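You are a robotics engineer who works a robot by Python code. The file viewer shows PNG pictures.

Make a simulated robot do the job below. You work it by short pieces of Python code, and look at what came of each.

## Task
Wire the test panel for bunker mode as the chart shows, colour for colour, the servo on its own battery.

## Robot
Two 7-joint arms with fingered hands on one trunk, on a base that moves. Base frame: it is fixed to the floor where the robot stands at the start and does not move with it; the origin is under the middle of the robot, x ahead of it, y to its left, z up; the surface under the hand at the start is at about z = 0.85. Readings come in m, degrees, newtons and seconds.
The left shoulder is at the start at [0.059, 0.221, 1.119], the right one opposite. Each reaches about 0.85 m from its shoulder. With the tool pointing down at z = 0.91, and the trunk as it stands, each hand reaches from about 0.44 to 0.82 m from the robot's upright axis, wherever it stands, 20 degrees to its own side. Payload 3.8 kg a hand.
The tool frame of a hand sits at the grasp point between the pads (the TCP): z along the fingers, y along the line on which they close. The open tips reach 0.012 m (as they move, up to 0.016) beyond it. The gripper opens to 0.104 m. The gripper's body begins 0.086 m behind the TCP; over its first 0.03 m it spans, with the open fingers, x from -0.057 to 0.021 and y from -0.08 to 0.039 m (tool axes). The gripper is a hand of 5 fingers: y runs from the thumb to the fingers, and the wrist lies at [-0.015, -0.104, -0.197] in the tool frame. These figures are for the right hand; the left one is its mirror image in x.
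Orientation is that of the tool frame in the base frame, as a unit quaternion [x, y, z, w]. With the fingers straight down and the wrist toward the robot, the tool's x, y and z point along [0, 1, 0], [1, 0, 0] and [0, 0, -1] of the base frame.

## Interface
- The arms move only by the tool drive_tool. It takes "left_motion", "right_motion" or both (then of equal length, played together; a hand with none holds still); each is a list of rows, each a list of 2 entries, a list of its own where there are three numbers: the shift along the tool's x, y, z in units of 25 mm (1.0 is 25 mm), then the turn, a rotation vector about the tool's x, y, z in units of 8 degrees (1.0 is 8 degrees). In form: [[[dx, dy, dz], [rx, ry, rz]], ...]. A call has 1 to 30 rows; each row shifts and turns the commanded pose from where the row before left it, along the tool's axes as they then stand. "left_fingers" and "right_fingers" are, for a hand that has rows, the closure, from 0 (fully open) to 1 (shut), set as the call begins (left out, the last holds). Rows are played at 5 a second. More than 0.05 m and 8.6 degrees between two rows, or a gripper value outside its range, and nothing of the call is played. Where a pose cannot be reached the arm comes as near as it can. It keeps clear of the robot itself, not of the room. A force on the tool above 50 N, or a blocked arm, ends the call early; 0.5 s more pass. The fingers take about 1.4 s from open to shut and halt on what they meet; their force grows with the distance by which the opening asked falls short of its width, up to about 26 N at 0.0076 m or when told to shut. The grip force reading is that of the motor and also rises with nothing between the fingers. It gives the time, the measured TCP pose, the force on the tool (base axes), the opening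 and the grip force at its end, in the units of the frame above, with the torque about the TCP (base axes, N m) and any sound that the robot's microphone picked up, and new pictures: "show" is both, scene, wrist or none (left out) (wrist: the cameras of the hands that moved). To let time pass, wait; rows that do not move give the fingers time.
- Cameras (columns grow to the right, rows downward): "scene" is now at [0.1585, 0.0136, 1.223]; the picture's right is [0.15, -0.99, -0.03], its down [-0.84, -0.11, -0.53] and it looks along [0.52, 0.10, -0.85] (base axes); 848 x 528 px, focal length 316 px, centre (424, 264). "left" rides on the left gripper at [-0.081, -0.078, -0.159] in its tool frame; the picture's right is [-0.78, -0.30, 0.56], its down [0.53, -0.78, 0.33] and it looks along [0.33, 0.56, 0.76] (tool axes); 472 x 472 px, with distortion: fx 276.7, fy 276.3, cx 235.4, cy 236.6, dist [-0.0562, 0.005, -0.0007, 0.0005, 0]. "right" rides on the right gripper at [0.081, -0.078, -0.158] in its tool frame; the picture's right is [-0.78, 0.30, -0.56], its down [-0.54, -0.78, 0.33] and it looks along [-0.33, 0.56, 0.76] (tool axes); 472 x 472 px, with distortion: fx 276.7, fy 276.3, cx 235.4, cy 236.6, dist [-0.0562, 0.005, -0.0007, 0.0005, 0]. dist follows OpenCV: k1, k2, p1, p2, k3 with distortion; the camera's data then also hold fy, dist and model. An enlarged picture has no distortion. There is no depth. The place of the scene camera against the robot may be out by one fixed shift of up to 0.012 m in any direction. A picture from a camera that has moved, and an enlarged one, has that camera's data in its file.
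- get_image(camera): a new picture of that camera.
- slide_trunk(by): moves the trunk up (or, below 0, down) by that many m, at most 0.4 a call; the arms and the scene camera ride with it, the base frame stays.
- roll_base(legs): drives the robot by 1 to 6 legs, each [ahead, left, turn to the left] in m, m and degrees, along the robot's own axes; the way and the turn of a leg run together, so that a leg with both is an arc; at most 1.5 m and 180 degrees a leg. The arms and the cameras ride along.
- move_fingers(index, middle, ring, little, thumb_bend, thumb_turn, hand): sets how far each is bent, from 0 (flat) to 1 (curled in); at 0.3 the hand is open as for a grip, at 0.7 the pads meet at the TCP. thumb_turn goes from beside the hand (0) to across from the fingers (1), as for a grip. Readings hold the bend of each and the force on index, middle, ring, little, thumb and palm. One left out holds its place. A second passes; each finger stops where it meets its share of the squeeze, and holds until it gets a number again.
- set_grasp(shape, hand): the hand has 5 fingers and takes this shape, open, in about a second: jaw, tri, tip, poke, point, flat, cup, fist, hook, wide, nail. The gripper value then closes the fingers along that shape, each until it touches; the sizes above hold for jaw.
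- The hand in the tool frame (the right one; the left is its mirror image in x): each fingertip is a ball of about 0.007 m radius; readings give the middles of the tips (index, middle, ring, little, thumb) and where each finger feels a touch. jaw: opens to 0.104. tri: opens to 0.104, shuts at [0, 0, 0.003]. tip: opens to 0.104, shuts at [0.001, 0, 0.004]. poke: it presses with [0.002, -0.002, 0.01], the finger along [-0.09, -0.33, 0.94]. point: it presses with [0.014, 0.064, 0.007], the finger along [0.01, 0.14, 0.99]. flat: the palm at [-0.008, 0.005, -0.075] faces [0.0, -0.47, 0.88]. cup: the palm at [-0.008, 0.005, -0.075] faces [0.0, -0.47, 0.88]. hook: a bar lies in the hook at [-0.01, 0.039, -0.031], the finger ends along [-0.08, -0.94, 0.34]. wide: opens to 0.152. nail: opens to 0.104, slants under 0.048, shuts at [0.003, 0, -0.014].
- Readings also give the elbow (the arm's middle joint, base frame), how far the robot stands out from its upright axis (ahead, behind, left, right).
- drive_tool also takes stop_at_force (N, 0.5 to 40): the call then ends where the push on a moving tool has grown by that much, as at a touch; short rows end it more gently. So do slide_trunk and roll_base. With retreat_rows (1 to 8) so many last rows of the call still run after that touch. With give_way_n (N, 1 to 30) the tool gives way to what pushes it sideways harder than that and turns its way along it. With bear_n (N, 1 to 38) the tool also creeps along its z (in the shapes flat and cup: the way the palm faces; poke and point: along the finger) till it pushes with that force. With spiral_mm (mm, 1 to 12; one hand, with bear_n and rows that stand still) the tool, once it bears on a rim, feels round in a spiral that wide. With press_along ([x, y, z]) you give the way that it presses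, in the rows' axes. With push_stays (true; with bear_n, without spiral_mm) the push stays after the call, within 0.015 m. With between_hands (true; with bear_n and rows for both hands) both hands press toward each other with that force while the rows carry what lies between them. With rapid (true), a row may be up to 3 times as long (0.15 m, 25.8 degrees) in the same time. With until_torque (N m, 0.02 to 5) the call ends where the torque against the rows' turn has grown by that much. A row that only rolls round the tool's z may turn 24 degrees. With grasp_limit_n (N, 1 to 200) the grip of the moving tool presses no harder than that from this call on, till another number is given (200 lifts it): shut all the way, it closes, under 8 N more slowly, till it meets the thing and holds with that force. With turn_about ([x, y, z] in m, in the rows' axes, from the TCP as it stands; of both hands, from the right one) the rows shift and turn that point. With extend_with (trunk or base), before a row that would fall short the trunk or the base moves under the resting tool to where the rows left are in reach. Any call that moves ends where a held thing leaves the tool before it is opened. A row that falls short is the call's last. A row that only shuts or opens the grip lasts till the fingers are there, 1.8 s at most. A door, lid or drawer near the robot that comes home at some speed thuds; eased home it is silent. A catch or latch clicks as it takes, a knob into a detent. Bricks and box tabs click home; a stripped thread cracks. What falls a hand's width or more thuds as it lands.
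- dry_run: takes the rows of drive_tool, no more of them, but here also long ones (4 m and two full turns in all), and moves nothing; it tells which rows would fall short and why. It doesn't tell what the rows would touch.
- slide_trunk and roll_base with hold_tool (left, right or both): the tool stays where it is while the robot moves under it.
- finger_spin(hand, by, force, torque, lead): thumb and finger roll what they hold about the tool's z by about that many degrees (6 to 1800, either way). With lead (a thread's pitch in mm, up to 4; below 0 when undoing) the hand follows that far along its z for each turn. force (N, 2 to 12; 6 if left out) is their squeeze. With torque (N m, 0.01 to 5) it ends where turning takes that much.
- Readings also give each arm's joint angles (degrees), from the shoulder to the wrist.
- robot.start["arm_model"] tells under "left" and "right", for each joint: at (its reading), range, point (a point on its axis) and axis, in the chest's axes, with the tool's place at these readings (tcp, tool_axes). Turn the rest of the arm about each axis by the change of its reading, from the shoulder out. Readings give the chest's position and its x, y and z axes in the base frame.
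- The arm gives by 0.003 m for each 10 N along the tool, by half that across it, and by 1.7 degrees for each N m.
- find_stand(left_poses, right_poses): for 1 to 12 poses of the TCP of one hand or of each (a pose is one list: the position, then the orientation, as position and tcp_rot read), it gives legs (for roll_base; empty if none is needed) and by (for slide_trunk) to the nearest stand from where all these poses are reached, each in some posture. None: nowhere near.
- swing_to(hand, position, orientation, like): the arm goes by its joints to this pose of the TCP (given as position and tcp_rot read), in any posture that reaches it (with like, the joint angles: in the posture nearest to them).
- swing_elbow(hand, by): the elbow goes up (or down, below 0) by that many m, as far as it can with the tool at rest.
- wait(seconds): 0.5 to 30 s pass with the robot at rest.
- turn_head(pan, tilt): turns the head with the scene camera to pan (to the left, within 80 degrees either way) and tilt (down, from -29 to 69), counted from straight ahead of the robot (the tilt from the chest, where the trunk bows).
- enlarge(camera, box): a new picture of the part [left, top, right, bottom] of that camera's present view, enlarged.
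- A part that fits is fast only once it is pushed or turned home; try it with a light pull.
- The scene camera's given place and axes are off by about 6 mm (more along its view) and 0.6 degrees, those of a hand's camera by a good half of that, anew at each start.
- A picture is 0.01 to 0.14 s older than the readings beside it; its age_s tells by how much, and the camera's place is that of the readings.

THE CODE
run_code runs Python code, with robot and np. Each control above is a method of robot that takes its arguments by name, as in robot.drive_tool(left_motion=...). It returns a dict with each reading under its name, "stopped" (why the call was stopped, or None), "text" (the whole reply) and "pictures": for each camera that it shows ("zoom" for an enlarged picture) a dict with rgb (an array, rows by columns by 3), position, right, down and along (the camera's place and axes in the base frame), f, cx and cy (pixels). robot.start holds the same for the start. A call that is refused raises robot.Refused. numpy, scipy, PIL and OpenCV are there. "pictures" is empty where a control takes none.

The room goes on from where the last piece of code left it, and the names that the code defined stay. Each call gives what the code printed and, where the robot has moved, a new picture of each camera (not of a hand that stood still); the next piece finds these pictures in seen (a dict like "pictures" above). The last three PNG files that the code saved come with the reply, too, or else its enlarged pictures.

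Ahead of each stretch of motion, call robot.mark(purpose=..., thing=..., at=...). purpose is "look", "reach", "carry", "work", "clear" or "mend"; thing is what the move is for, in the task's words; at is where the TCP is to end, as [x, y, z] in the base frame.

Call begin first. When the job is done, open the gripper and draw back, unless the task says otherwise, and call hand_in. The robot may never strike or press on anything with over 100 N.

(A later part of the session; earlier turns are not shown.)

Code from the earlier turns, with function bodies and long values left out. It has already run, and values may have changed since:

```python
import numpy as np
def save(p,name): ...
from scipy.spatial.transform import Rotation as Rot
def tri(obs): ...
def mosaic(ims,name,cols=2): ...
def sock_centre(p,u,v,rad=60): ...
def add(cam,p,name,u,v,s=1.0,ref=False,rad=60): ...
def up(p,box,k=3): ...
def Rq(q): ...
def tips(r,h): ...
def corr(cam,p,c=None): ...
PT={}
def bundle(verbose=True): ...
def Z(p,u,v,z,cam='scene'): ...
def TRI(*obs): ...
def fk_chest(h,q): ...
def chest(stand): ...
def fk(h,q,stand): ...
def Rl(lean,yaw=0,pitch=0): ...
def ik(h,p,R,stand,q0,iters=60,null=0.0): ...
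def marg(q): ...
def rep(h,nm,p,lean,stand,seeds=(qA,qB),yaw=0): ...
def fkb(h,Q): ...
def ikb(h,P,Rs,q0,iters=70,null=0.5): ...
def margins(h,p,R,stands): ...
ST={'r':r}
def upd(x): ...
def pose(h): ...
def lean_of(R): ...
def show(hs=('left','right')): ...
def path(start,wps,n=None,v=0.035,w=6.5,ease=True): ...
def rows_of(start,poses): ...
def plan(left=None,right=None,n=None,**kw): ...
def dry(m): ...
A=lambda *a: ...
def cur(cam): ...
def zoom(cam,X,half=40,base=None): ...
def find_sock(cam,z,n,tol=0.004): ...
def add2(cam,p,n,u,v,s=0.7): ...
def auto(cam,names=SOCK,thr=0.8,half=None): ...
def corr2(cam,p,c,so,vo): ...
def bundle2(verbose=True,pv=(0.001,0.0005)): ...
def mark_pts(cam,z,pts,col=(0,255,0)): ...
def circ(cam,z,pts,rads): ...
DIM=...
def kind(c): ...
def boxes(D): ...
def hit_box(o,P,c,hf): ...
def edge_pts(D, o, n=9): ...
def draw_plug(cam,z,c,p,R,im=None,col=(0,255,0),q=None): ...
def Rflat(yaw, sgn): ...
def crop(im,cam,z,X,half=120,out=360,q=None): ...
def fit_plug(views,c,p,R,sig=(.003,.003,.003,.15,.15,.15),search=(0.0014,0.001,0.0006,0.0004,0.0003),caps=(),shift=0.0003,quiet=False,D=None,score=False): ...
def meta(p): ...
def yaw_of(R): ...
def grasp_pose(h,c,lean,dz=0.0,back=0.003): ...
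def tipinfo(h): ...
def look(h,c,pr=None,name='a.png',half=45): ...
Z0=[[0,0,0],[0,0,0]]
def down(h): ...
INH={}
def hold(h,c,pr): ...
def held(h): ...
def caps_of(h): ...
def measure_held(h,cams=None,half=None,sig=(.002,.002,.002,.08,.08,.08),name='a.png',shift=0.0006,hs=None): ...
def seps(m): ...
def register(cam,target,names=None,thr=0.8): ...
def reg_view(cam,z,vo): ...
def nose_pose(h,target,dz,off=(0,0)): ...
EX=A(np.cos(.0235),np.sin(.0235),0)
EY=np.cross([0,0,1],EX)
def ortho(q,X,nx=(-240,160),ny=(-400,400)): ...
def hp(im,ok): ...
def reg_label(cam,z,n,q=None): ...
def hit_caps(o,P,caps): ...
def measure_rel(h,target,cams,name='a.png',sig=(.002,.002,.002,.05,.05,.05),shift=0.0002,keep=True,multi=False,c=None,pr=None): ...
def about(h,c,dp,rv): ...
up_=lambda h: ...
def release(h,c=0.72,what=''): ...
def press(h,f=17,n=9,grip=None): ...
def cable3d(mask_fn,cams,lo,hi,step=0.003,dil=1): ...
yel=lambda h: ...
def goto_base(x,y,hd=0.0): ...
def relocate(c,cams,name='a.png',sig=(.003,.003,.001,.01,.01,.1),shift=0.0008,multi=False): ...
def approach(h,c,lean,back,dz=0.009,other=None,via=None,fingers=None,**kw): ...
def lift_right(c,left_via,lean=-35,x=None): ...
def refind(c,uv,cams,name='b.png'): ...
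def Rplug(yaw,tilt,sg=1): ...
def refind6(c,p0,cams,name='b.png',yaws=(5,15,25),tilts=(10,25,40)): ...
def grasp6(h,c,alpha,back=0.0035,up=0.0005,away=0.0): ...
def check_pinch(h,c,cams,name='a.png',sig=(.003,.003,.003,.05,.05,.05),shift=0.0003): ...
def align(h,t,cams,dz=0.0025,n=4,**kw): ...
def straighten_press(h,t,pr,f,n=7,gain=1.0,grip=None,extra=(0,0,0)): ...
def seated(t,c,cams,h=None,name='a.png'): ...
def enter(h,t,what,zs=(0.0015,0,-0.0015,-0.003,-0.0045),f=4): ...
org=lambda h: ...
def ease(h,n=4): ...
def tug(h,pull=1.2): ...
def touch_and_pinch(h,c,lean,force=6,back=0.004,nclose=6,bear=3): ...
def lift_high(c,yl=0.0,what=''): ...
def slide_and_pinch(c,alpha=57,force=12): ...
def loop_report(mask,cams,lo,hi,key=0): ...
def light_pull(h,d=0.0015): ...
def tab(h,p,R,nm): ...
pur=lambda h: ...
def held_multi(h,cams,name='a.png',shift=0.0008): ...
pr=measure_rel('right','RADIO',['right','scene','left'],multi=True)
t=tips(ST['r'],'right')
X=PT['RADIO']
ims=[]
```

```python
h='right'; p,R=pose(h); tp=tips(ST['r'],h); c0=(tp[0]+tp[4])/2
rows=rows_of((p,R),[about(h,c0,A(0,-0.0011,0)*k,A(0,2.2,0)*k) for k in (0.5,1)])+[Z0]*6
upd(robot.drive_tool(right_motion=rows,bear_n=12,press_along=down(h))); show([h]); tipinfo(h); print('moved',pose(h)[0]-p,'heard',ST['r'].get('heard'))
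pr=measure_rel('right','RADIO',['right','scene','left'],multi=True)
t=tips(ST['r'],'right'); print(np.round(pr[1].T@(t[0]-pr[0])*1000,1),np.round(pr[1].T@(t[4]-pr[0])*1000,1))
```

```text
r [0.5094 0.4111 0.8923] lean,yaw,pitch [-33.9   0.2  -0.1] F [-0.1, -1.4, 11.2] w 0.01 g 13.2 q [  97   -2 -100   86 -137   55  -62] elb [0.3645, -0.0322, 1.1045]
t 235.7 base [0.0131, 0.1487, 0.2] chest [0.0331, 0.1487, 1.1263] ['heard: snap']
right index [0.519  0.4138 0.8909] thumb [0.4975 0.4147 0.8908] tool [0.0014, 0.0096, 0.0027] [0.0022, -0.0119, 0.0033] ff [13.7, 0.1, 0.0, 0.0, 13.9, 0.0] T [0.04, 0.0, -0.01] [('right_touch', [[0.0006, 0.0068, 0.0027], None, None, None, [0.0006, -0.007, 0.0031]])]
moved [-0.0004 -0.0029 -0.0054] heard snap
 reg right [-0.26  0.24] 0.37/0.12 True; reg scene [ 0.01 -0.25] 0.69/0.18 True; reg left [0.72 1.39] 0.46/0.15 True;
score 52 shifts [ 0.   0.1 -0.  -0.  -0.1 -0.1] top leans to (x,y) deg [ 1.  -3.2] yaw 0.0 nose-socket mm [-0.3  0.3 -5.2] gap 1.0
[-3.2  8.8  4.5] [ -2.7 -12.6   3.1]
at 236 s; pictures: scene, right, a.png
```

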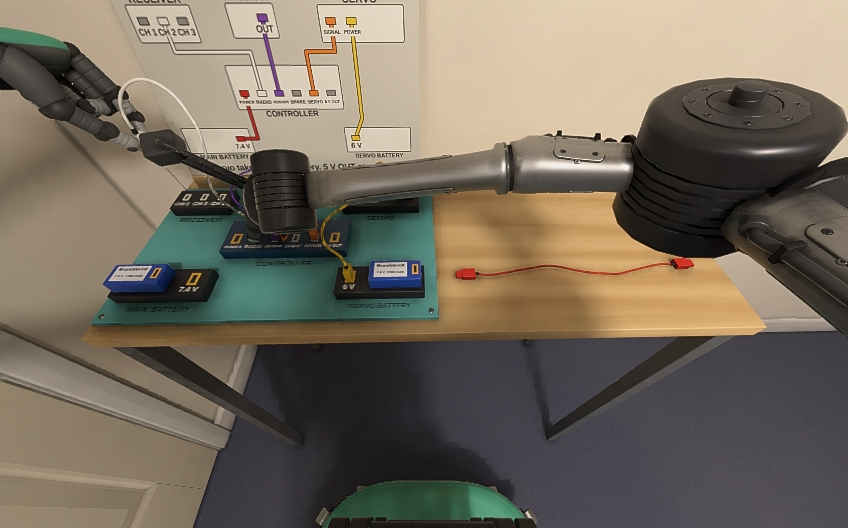

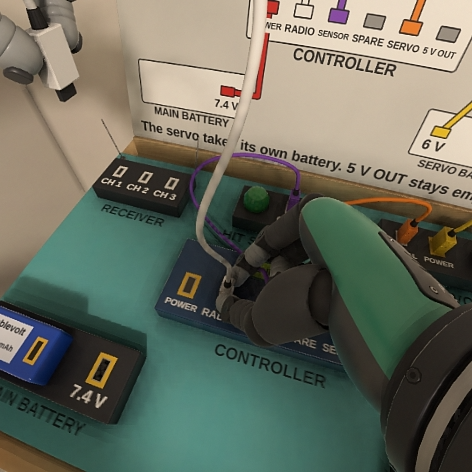

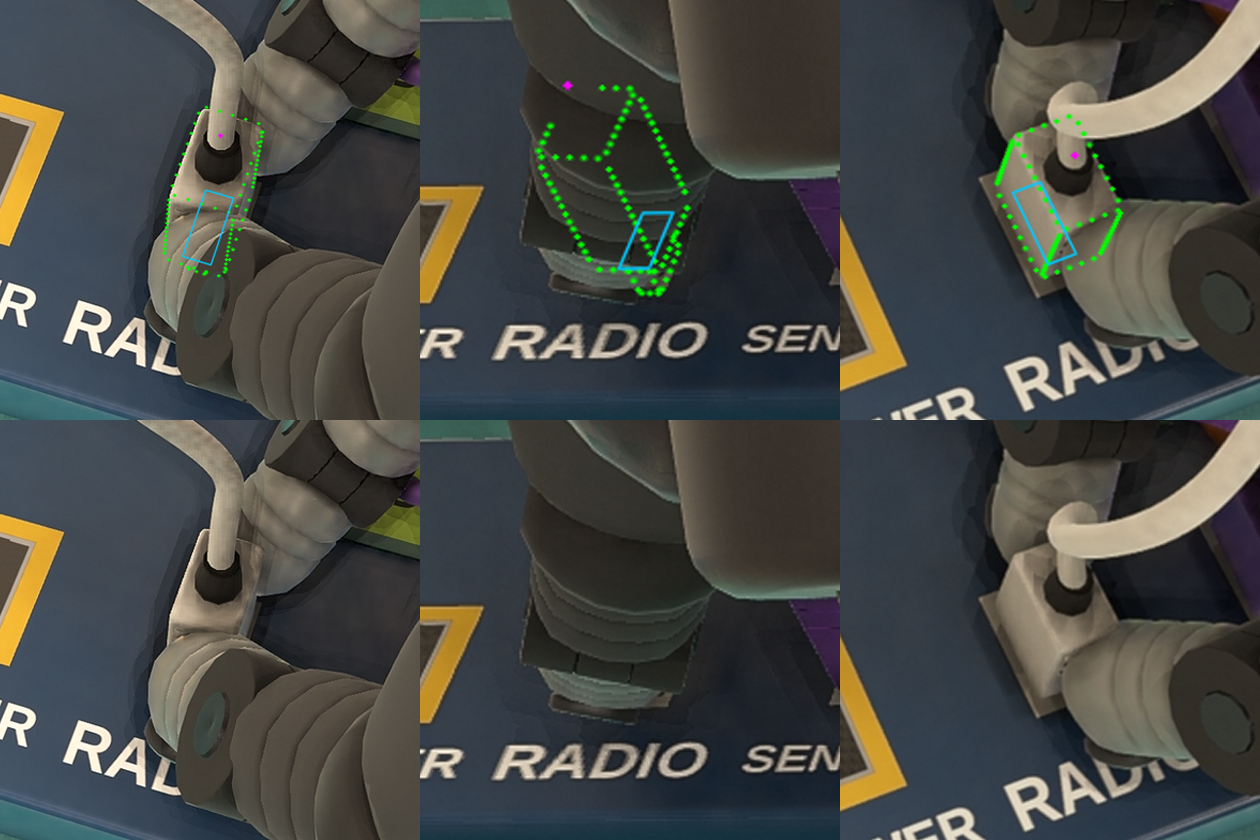

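```python
ease('right')
F0=ST['r']['right_ft_force'][2]
light_pull('right',float(np.clip((F0+2.5)/2000,0.0012,0.0022)))
pr=seated('RADIO','WR',['right','scene','left'],'right')
```

```text
ease F [-1.2, 0.8, 2.6] [-0.3, -0.33, 5.74] moved [0.0004 0.0012 0.0004] heard None
pull 2.2 mm F [-0.6, -0.9, -0.2] [0.18, 0.15, 0.06] moved [0.0012 0.0002 0.0023] heard None
 reg right [-0.39  0.62] 0.37/0.12 True; reg scene [ 0.01 -0.25] 0.71/0.18 True; reg left [-0.01  0.37] 0.47/0.16 True;
score 57 shifts [-0.1  0.1  0.1 -0.  -0.  -0.1] top leans to (x,y) deg [-0.7 -0.8] yaw -0.4 nose-socket mm [ 0.5 -0.  -5.7] gap 0.5
at 238 s; pictures: scene, a.png
```

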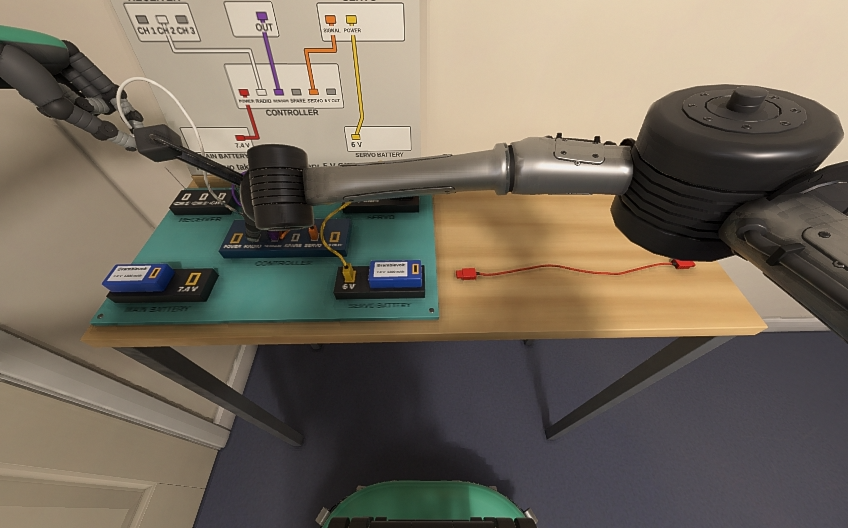

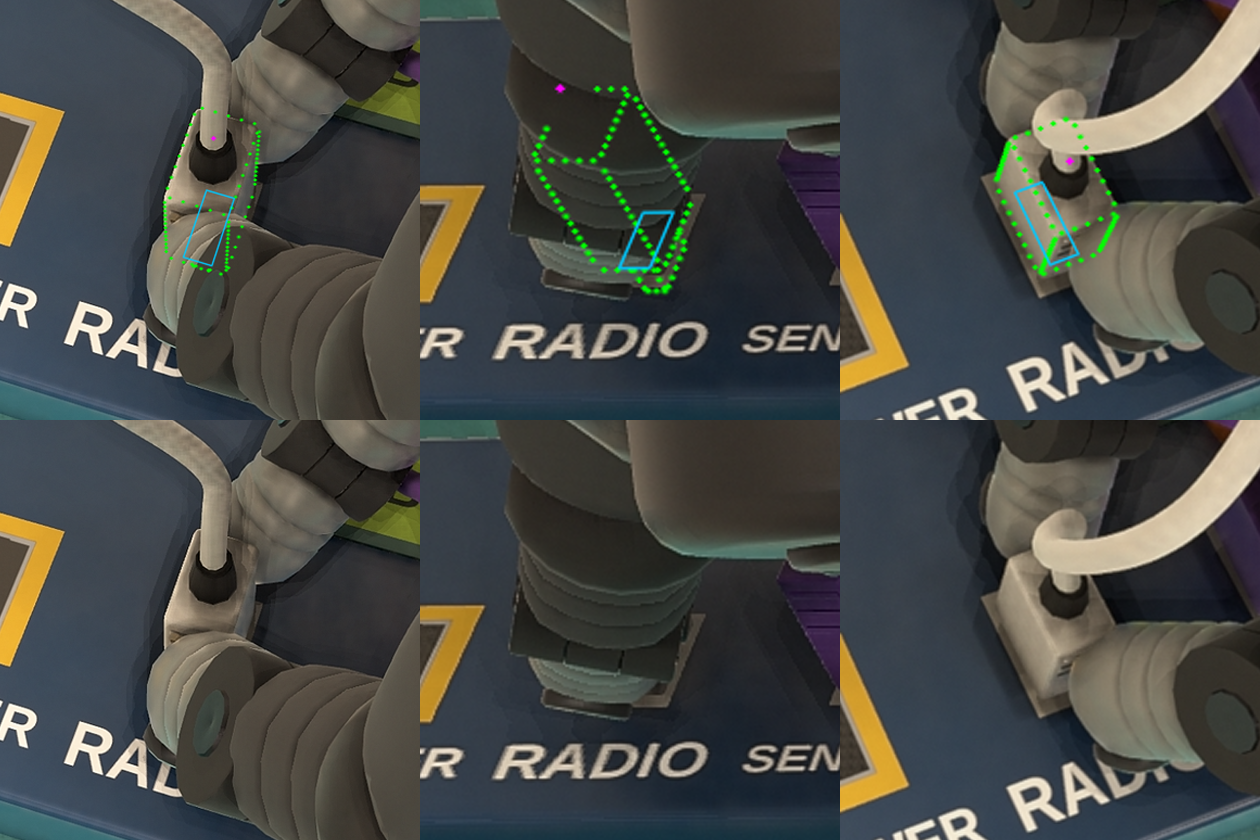

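```python
light_pull('right',0.0015)
if not ST['r'].get('heard'):
    release('right',0.76,'white plug in RADIO')
X=A(0.625,0.583,0.895); za=zoom('right',X,45); zb=zoom('scene',X,44); zc=zoom('left',X,60)
mosaic([za,zc,zb],'a.png',3)
```

```text
pull 1.5 mm F [-1.5, 1.2, -4.7] [-0.52, 0.38, -3.32] moved [-0.0022  0.0011  0.0014] heard None
r [0.5089 0.4136 0.8963] lean,yaw,pitch [-33.6   0.3   0. ] F [-1.2, -1.0, 2.8] w 0.0265 g 0.0 q [  97   -2  -98   86 -137   56  -64] elb [0.3646, -0.0338, 1.1008]
t 241.6 base [0.0131, 0.1487, 0.2] chest [0.0344, 0.1495, 1.1257] []
at 242 s; pictures: scene, right
```

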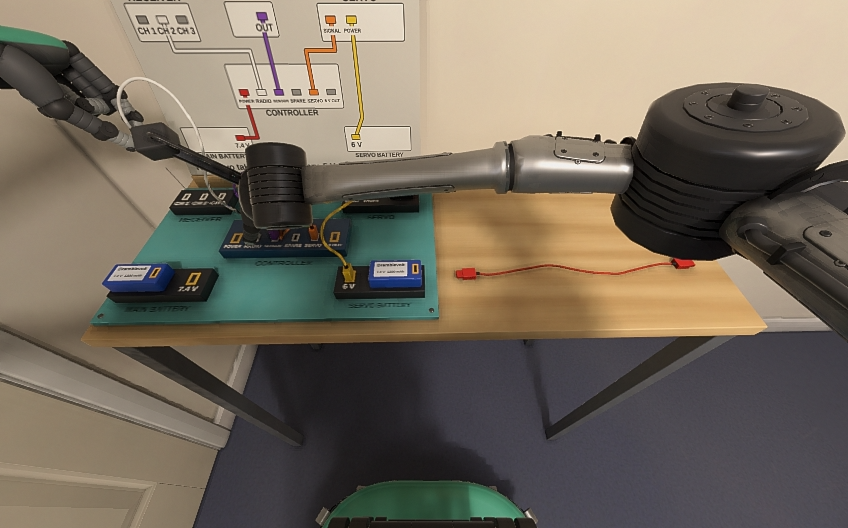

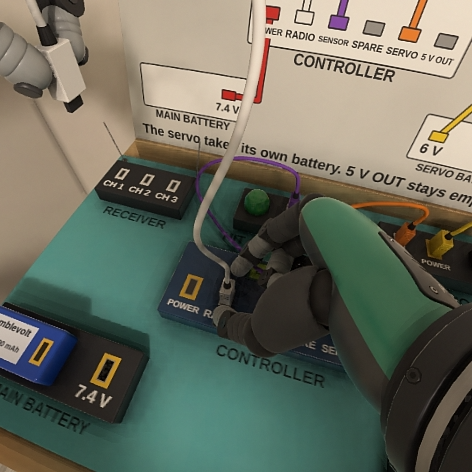

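```python
tipinfo('right'); print(ST['r'].get('right_mean force'))
mosaic([za,zc],'a.png',2); save(zb,'b.png')
pr=seated('RADIO','WR',['right','scene','left'],None,'c.png')
```

```text
right index [0.5291 0.4163 0.8942] thumb [0.4883 0.4151 0.8933] tool [0.001, 0.0202, 0.0032] [-0.0003, -0.0206, 0.0034] ff [0.0, 0.0, 0.0, 0.0, 0.0, 0.0] T [-0.1, -0.05, -0.05] []
[-0.94, -0.38, 0.92]
 reg right [-1.15  0.85] 0.33/0.12 True; reg scene [ 0.13 -0.25] 0.67/0.18 True; reg left [0.12 0.25] 0.53/0.15 True;
score 101 shifts [-0.1  0.1  0.2  0.  -0.1 -0.1] top leans to (x,y) deg [2.3 0.5] yaw 0.2 nose-socket mm [-0.5 -0.2 -5.6] gap 0.6
at 242 s; pictures: a.png, b.png, c.png
```

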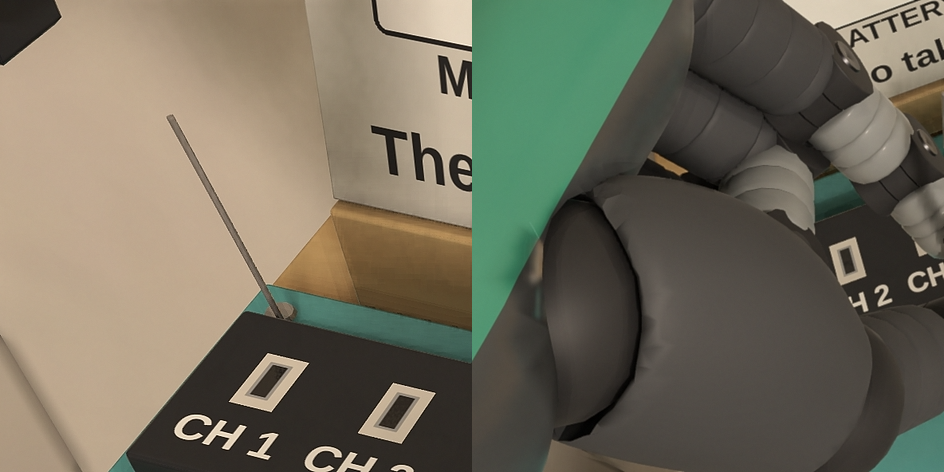

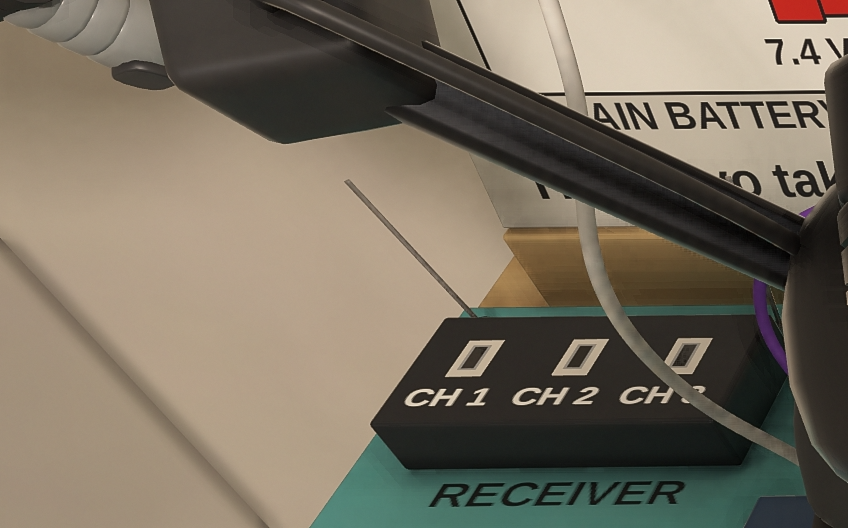

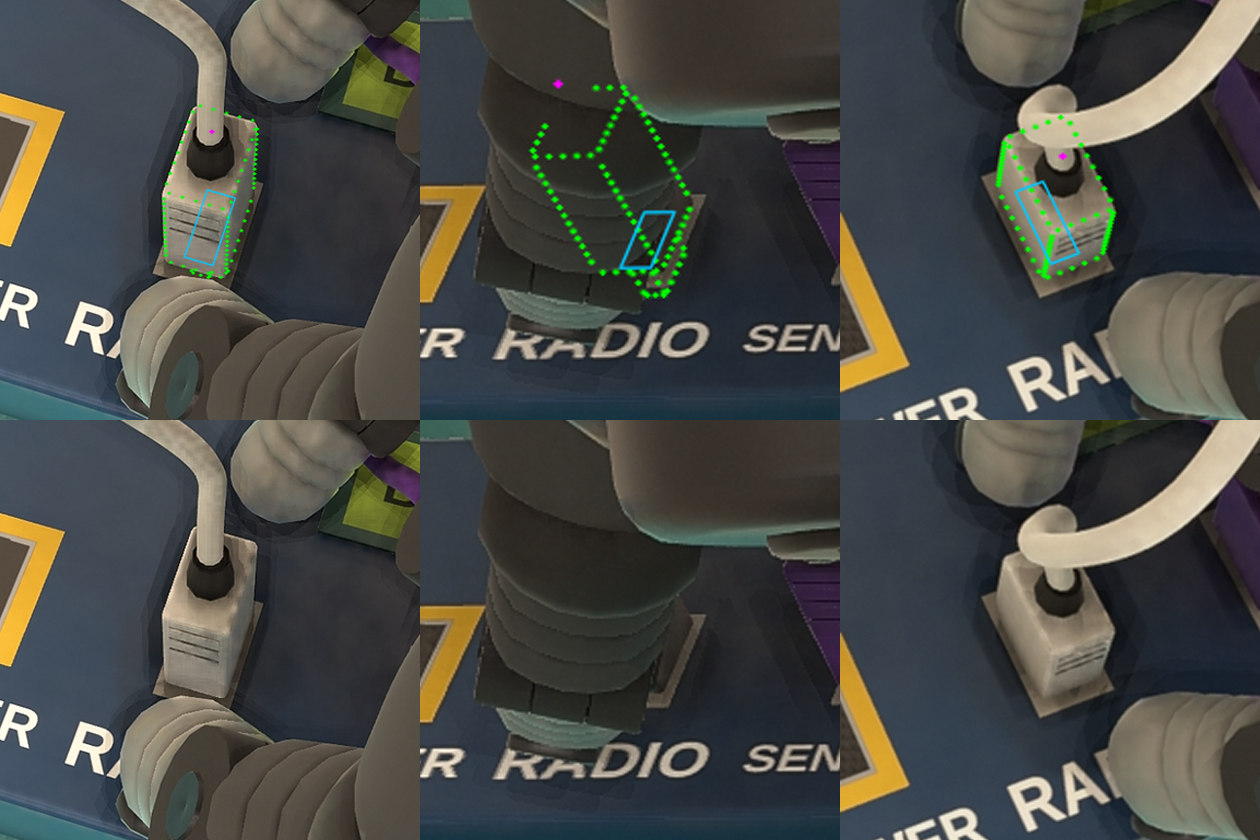

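```python
print(TRI(('right',za,170,116),('scene',zb,347,181)),Z(za,170,116,0.9195,'right'),Z(zb,347,181,0.9195))
held_multi('left',['left','scene','right'],'b.png')
def tilted_pose(h,t,dz,rx):
    p,R=nose_pose(h,t,dz); c=PT[t]+A(0,0,dz); Q=Rot.from_euler('x',rx,degrees=True).as_matrix(); return c+Q@(p-c),Q@R
l0=lean_of(nose_pose('left','CH2',0)[1])[0]; g=tilted_pose('left','CH2',0.007,l0); print(l0,g[0],lean_of(g[1]))
pr_,Rr=pose('right'); pl_,Rl_=pose('left')
m=plan(right=[(pr_+A(0,-0.010,0.035),Rr),(A(0.515,0.37,1.0),Rl(-40,0)),(A(0.56,0.32,1.02),Rl(-48,0)),(A(0.575,0.32,1.01),Rl(-50,0))],
       left=[(A(0.53,0.515,1.035),Rl_),(A(0.59,0.535,0.985),Rl(8,3)),(g[0]+A(0,0,0.03),g[1]),g],n=14)
d=dry(m); print(seps(m))
```

```text
(array([0.6161, 0.5802, 0.9296]), [0.00046712173530656176, 0.00046712173530669794]) [0.6284 0.5932 0.9195] [0.6307 0.5936 0.9195]
score 52 shifts [ 0.  -0.7 -0.7  0.3  0.5  0.3] plug [0.517  0.4941 1.0311] axis [ 0.029   0.0859 -0.9959] wide [-0.9993 -0.0215 -0.0309] index [ -5.3 -10.2   0.1] thumb [-6.8 12.4  2.6]
30.7 [0.6055 0.5316 0.9072] [0.  1.7 0.8]
14 rows: every row is in reach
left fingertips at the last pose, as now bent (base frame): [[0.618, 0.533, 0.903], [0.605, 0.541, 0.966], [0.602, 0.558, 0.972], [0.601, 0.57, 0.978], [0.596, 0.533, 0.904]]
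right fingertips at the last pose, as now bent (base frame): [[0.596, 0.322, 1.007], [0.573, 0.279, 1.03], [0.569, 0.259, 1.026], [0.568, 0.248, 1.021], [0.555, 0.321, 1.007]]
[0.168 0.164 0.158 0.154 0.154 0.158 0.167 0.178 0.192 0.207 0.221 0.229 0.23  0.23 ]
at 242 s; pictures: scene, b.png
```

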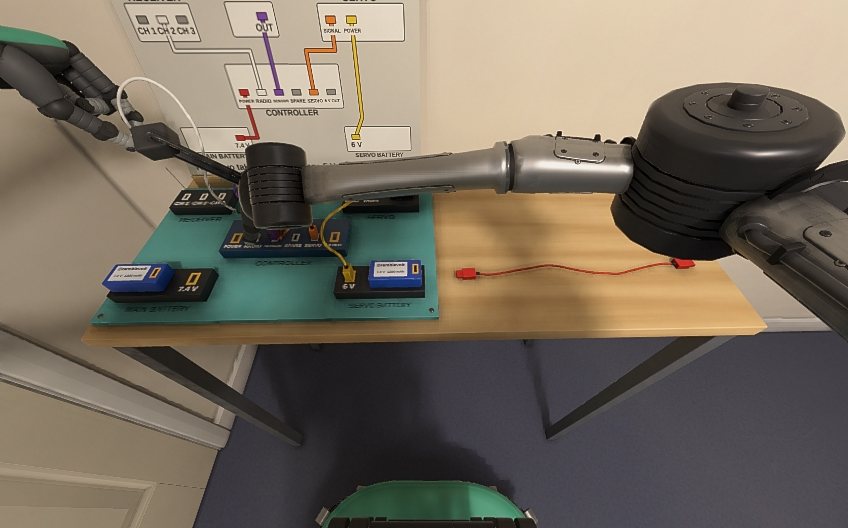

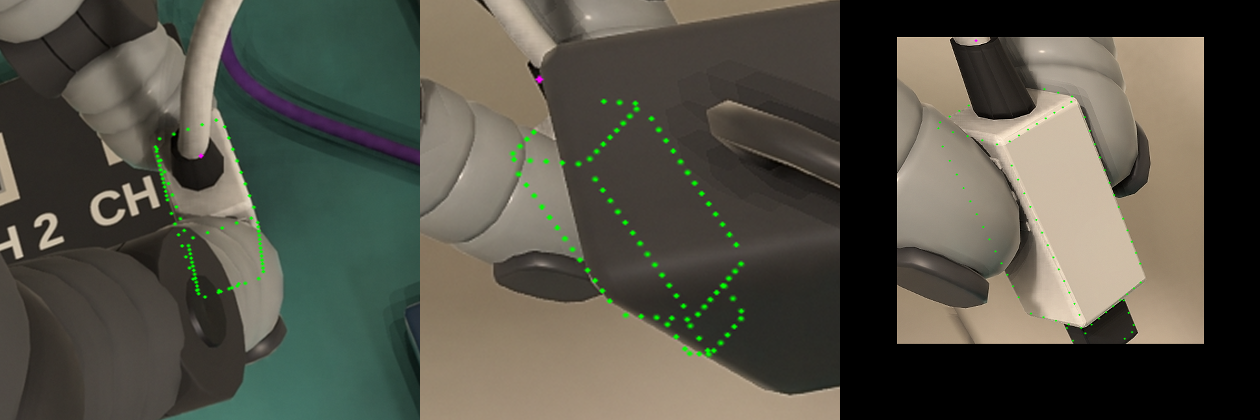

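```python
ax=A(-0.0277,-0.0019,-0.9996); w=A(-0.9994,0.0229,0.0277); ax/=np.linalg.norm(ax); w-=ax*(w@ax); w/=np.linalg.norm(w)
hold('left','WL',(A(0.5179,0.4923,1.0335),np.stack([ax,w,np.cross(ax,w)],1)))
l0=lean_of(nose_pose('left','CH2',0)[1])[0]; g=tilted_pose('left','CH2',0.007,l0); print(l0,g[0],lean_of(g[1]))
m=plan(right=[(pr_+A(0,-0.010,0.035),Rr),(A(0.515,0.37,1.0),Rl(-40,0)),(A(0.56,0.325,1.03),Rl(-48,0)),(A(0.575,0.325,1.025),Rl(-50,0))],
       left=[(A(0.53,0.515,1.035),Rl_),(A(0.59,0.533,0.985),Rl(8,3)),(g[0]+A(0,0,0.03),g[1]),g],n=14)
d=dry(m)
if 'every row' in d['text']:
    robot.mark(purpose='carry',thing='white lead to receiver CH 2',at=g[0].tolist())
    upd(robot.drive_tool(**m)); show(); tipinfo('left'); print('err',pose('left')[0]-g[0])
    pr=seated('RADIO','WR',['scene','right'],None,'b.png')
    pr=measure_rel('left','CH2',['left','scene','right'],sig=(.002,.002,.002,.1,.1,.1),multi=True)
```

```text
25.8 [0.604  0.5354 0.9062] [-0.   2.5 -3.3]
14 rows: every row is in reach
left fingertips at the last pose, as now bent (base frame): [[0.617, 0.536, 0.903], [0.599, 0.545, 0.965], [0.596, 0.561, 0.971], [0.594, 0.573, 0.977], [0.595, 0.537, 0.903]]
right fingertips at the last pose, as now bent (base frame): [[0.596, 0.327, 1.022], [0.573, 0.284, 1.046], [0.569, 0.265, 1.041], [0.568, 0.253, 1.036], [0.555, 0.326, 1.022]]
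l [0.6029 0.5374 0.9077] lean,yaw,pitch [-0.   2.8 -3.2] F [0.1, -0.3, -0.2] w 0.0082 g 12.2 q [ 53  69 -37  99  59 -64  27] elb [0.1758, 0.6362, 1.0483]
r [0.5769 0.3239 1.0268] lean,yaw,pitch [-50.2  -0.1   0. ] F [0.1, 0.1, -0.3] w 0.0263 g 0.1 q [  99   20  -86   95 -127   45  -72] elb [0.3577, -0.1443, 1.1196]
t 244.9 base [0.0131, 0.1487, 0.2] chest [0.0355, 0.1491, 1.1265] []
left index [0.6151 0.5368 0.9041] thumb [0.5923 0.5373 0.9048] tool [-0.0012, 0.0119, 0.0043] [0.0004, -0.0107, 0.0023] ff [10.5, 0.0, 0.0, 0.0, 10.4, 0.0] T [-0.03, -0.02, -0.01] [('left_touch', [[-0.0007, 0.0087, 0.0043], None, None, None, [0.0002, -0.005, 0.0035]])]
err [-0.0011  0.002   0.0015]
 reg scene [ 0.13 -0.12] 0.78/0.22 True; reg right [-0.28  1.24] 0.66/0.18 True;
score 56 shifts [-0.1  0.1  0.2 -0.1] top leans to (x,y) deg [3.5 3.6] yaw 1.4 nose-socket mm [-0.6 -1.3 -6.5] gap -0.3
 reg left [1.09 1.65] 0.67/0.22 True; reg scene [ 0.25 -0.12] 0.89/0.30 True; reg right [-0.27  0.87] 0.78/0.25 True;
score 95 shifts [-0.1 -0.1 -0.   0.1  0.1  0. ] top leans to (x,y) deg [ -0.8 -24.8] yaw 1.4 nose-socket mm [-1.1  1.7  6.9] gap 13.1
at 245 s; pictures: scene, right, left, b.png, a.png
```

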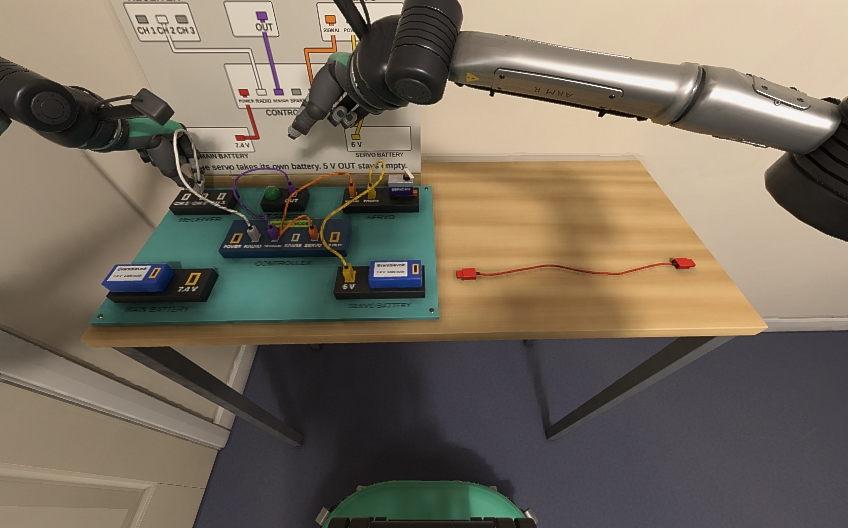

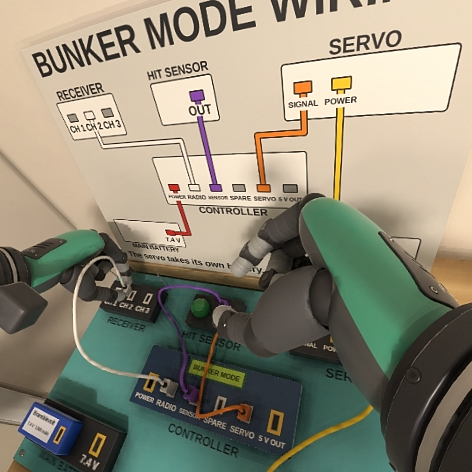

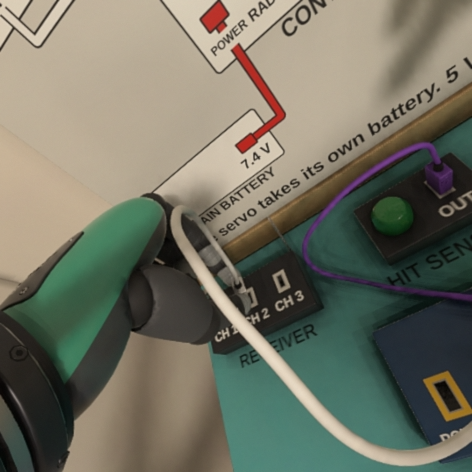

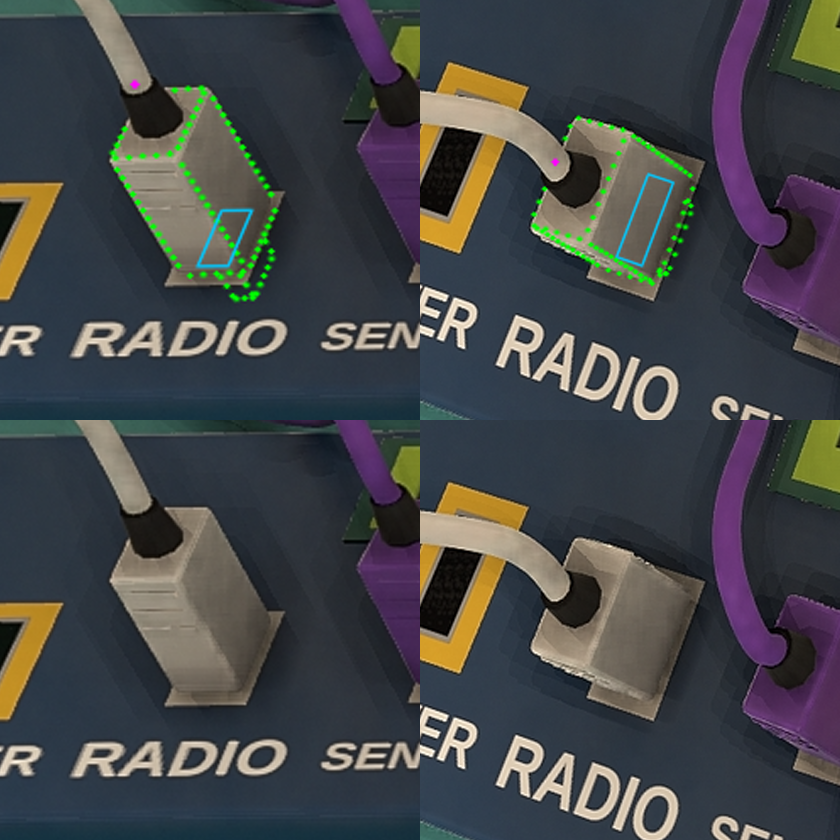

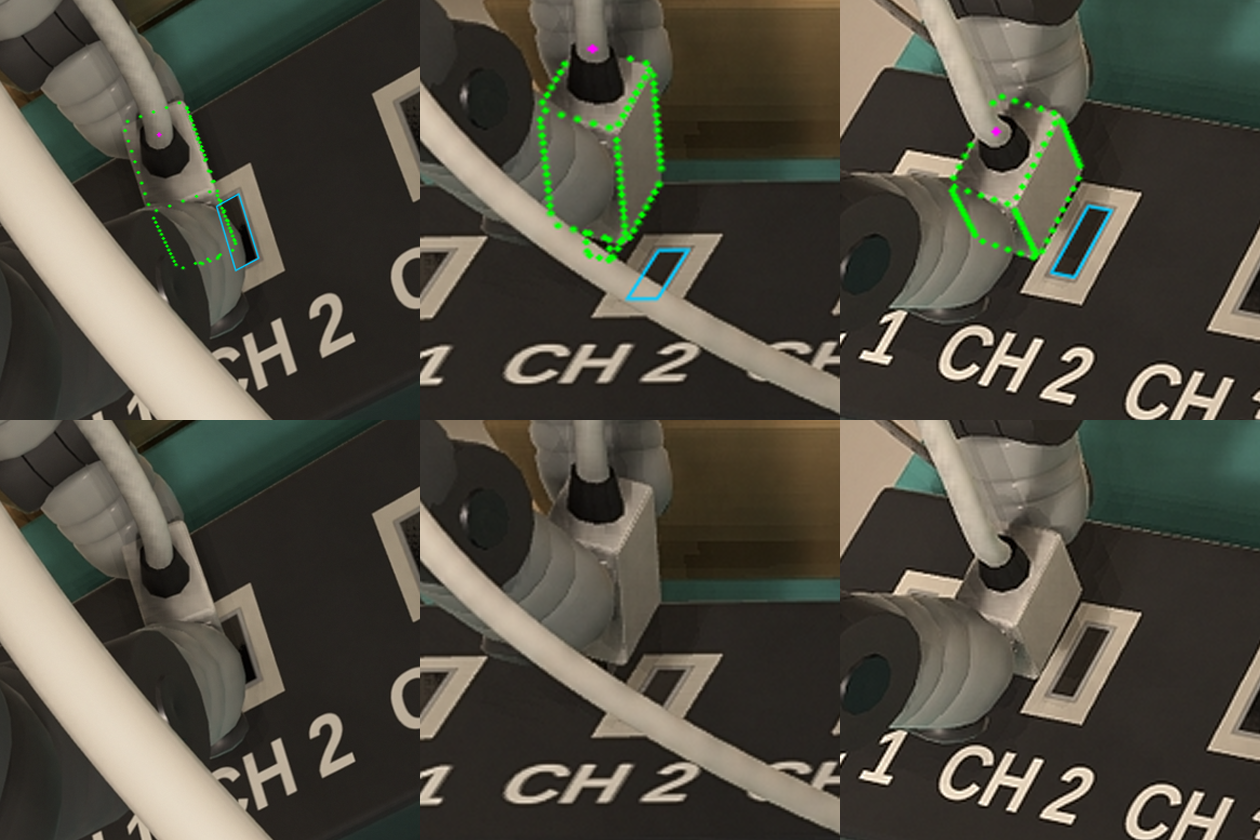

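```python
h='left'; p,R=pose(h); c,a,B_=INH[h]; tip=a+B_[:,0]*(0.01+0.0062)
Rh=Rot.from_euler('yz',[0.8,-1.2],degrees=True).as_matrix()@R
robot.mark(purpose='work',thing='white plug into CH 2',at=nose_pose(h,'CH2',-0.0062)[0].tolist())
rows=rows_of((p,R),[(PT['CH2']+A(0,0.0002,dz)-Rh@tip,Rh) for dz in (0.004,0.002,0.0005,-0.001,-0.0025)])
upd(robot.drive_tool(left_motion=rows,stop_at_force=2.5,left_fingers=1.0,grasp_limit_n=7)); show([h]); tipinfo(h); print('moved',pose(h)[0]-p)
pr=measure_rel('left','CH2',['left','scene','right'],sig=(.002,.002,.002,.1,.1,.1),multi=True)
```

```text
STOPPED: stopped in row 5 (left hand): the force on the tool changed by as much as was asked; the commanded pose now lies on the row's line, as far along as the tool got
l [0.605  0.5346 0.9005] lean,yaw,pitch [-0.2  1.6 -2.5] F [0.5, -0.6, 1.5] w 0.0091 g 7.1 q [ 53  68 -37  98  60 -63  25] elb [0.1786, 0.6353, 1.0408]
t 246.6 base [0.0131, 0.1487, 0.2] chest [0.0352, 0.149, 1.1265] []
left index [0.6187 0.5338 0.8972] thumb [0.5944 0.5347 0.8977] tool [-0.0012, 0.0135, 0.0039] [0.0004, -0.0107, 0.0023] ff [6.7, 0.0, 0.1, 0.1, 6.5, 0.1] T [0.01, -0.01, 0.0] [('left_touch', [[-0.0007, 0.0082, 0.0045], None, None, None, [0.0004, -0.0057, 0.0034]])]
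moved [ 0.0021 -0.0028 -0.0072]
 reg left [-0.66  1.36] 0.60/0.19 True; reg scene [ 0.   -0.12] 0.85/0.31 True; reg right [-0.27  0.74] 0.69/0.20 True;
score 91 shifts [-0.   0.  -0.2 -0.   0.3  0.1] top leans to (x,y) deg [  4.4 -23.8] yaw 2.1 nose-socket mm [-1.3 -1.3  0.8] gap 7.0
at 247 s; pictures: scene, left, a.png
```

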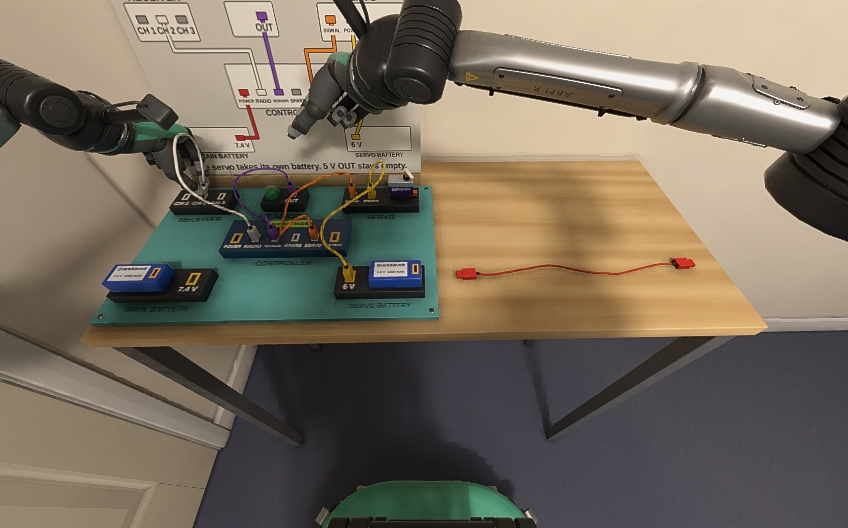

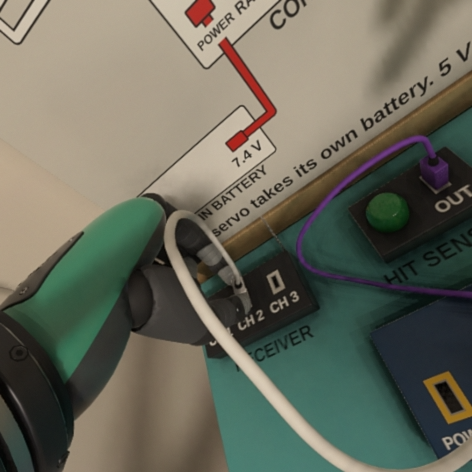

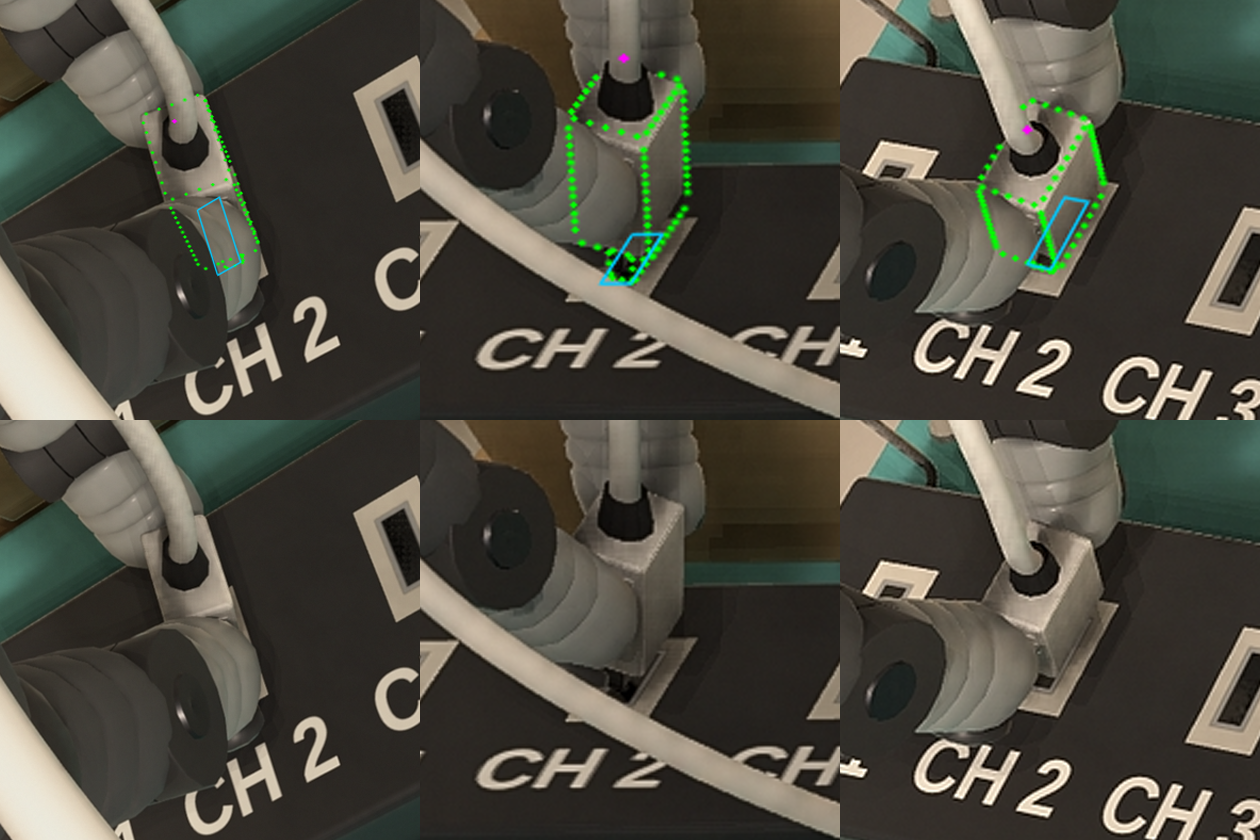

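```python
def closeup(t,cams=('scene','left','right'),half=0.013,name='a.png',dz=0.003):
    X=PT[t]; ims=[]
    for cam in cams:
        z=zoom(cam,X,44 if cam=='scene' else 39); q=corr(cam,z); sc=q['f']/((X-q['position'])@q['along'])
        im=crop(z['rgb'],cam,z,X+A(0,0,dz),sc*half,520); ims.append((255*(im/255.)**0.55).astype(np.uint8))
    mosaic(ims,name,len(ims))
closeup('CH2',('scene','right'),name='b.png')
Q=Rot.from_euler('x',24,degrees=True).as_matrix(); ax=Q@A(0,0,-1); w=-EX; w=w-ax*(w@ax); w/=np.linalg.norm(w)
pr=measure_rel('left','CH2',['left','scene','right'],sig=(.0015,.0015,.0015,.05,.05,.05),pr=(PT['CH2']+A(0.0003,-0.0003,-0.0005)-ax*0.0162,np.stack([ax,w,np.cross(ax,w)],1)))
```

```text
reg left [-0.66  1.36] 0.60/0.19 True; reg scene [ 0.   -0.12] 0.85/0.31 True; reg right [-0.27  0.74] 0.69/0.20 True;
score 63 shifts [-0.  -0.1 -0.   0.2  0.  -0.1] top leans to (x,y) deg [  3.6 -21.9] yaw 1.7 nose-socket mm [-0.4  0.4 -3.5] gap 2.7
at 247 s; pictures: b.png, a.png
```

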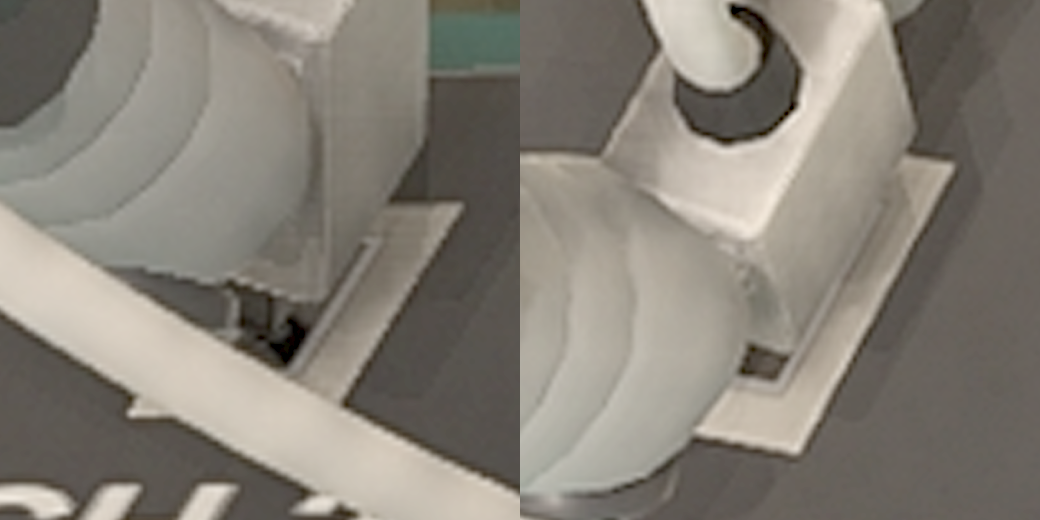

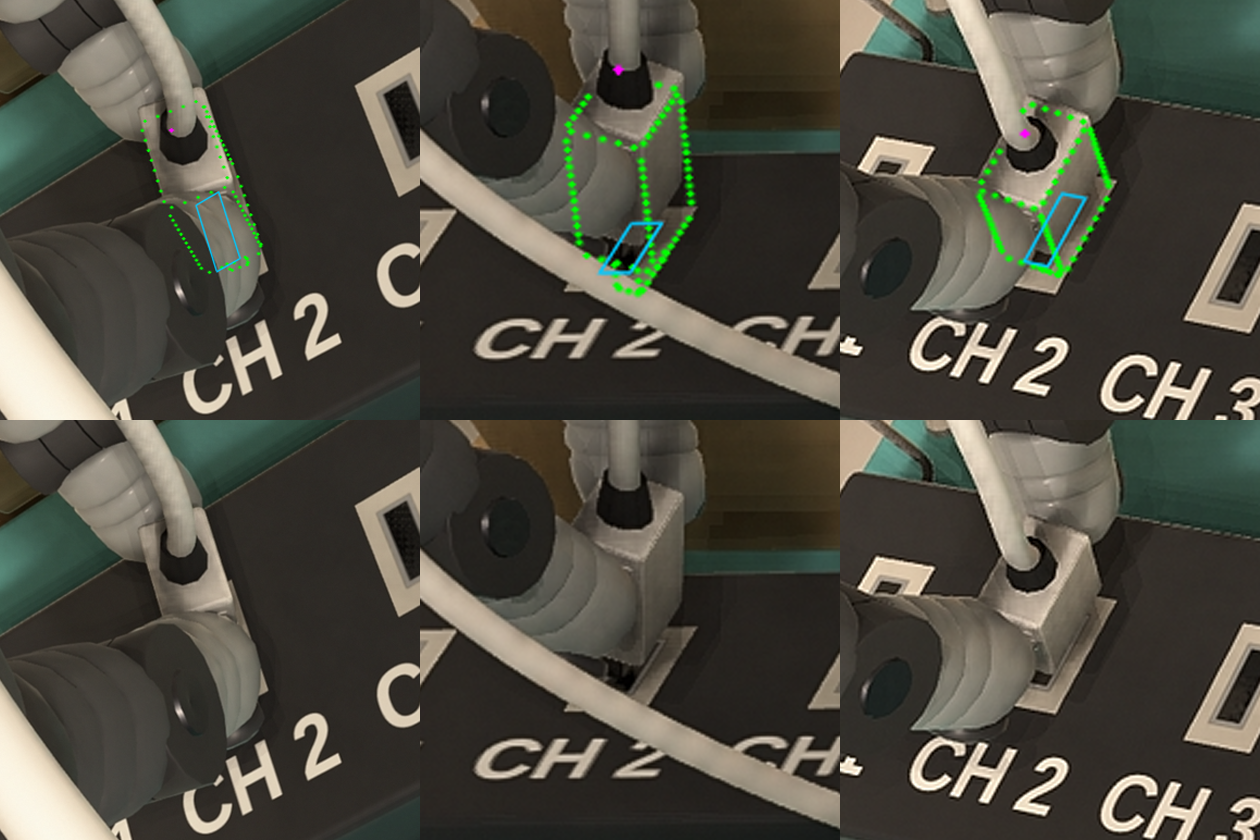

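```python
def views_reg(target,cams,X):
    vs=[]
    for cam in cams:
        z=zoom(cam,X,44 if cam=='scene' else 42); q=corr(cam,z)
        z2=zoom(cam,PT[target]-EX*0.008,44 if cam=='scene' else 60); d,s1,s2=reg_label(cam,z2,target)
        if not(s1>0.07 and s1>1.4*s2): continue
        ax=PT[target]-q['position']; ax/=np.linalg.norm(ax); q['position']=q['position']-(d-ax*(d@ax)); q['fixed']=True; vs.append((cam,q))
    return vs
def fit_multi(h,target,cams,tilts,offs,c=None,name='a.png',keep=True,lx=(0,)):
    c=c or INH[h][0]; D=DIM[kind(c)]; Ln=D['L']/2+D['Ln']; sg=np.sign(held(h)[1][:,1]@EX) if h else 1
    vs=views_reg(target,cams,PT[target]+A(0,0,0.008)); res=[]; ST['floor']=PT[target][2]+0.0003; caps=caps_of(h) if h else ()
    for tl in tilts:
      for l in lx:
        for o in offs:
            Q=Rot.from_euler('xy',[tl,l],degrees=True).as_matrix(); ax=Q@A(0,0,-1); w=sg*EX; w=w-ax*(w@ax); w/=np.linalg.norm(w)
            f=fit_plug(vs,c,PT[target]+A(*o)/1000-ax*Ln,np.stack([ax,w,np.cross(ax,w)],1),sig=(.002,.002,.002,.06,.06,.06),caps=caps,shift=0.0002,search=(.0009,.0006,.0004,.0003),quiet=True,score=True); res.append(f)
    ST['floor']=None; res.sort(key=lambda f:-f[2])
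    for p,R,s in res[:4]:
        w=R[:,1]*np.sign(R[:,1]@EX); print('score %.0f'%s,'top leans',np.round(-np.degrees(np.arcsin(R[:2,0])),1),'yaw %.1f'%np.degrees(np.arctan2(w@EY,w@EX)),'nose',np.round((p+R[:,0]*Ln-PT[target])*1000,1))
    p,R,s=res[0]; ims=[]
    if keep and h: hold(h,c,(p,R))
    for cam,q in vs:
        sc=q['f']/((p-q['position'])@q['along']); ims.append(crop(draw_plug(cam,q,c,p,R,q=q),cam,q,(p+PT[target])/2,sc*0.022,450,q))
    mosaic(ims,name,len(ims)); return p,R
pr=fit_multi('left','CH2',['left','scene','right'],(24,27),[(x,y,z) for x in (0,1,2) for y in (-1,0,1) for z in (-0.3,0.6)])
```

```text
score 89 top leans [  4.  -26.3] yaw -0.1 nose [-0.8 -0.3  0.5]
score 88 top leans [  4.3 -24.6] yaw 2.6 nose [-1.1 -1.1  0.4]
score 88 top leans [  4.3 -24.9] yaw 2.7 nose [-1.1 -1.1  0.4]
score 87 top leans [  4.1 -24.7] yaw 2.9 nose [-1.1 -1.1  0.3]
at 247 s; pictures: a.png
```

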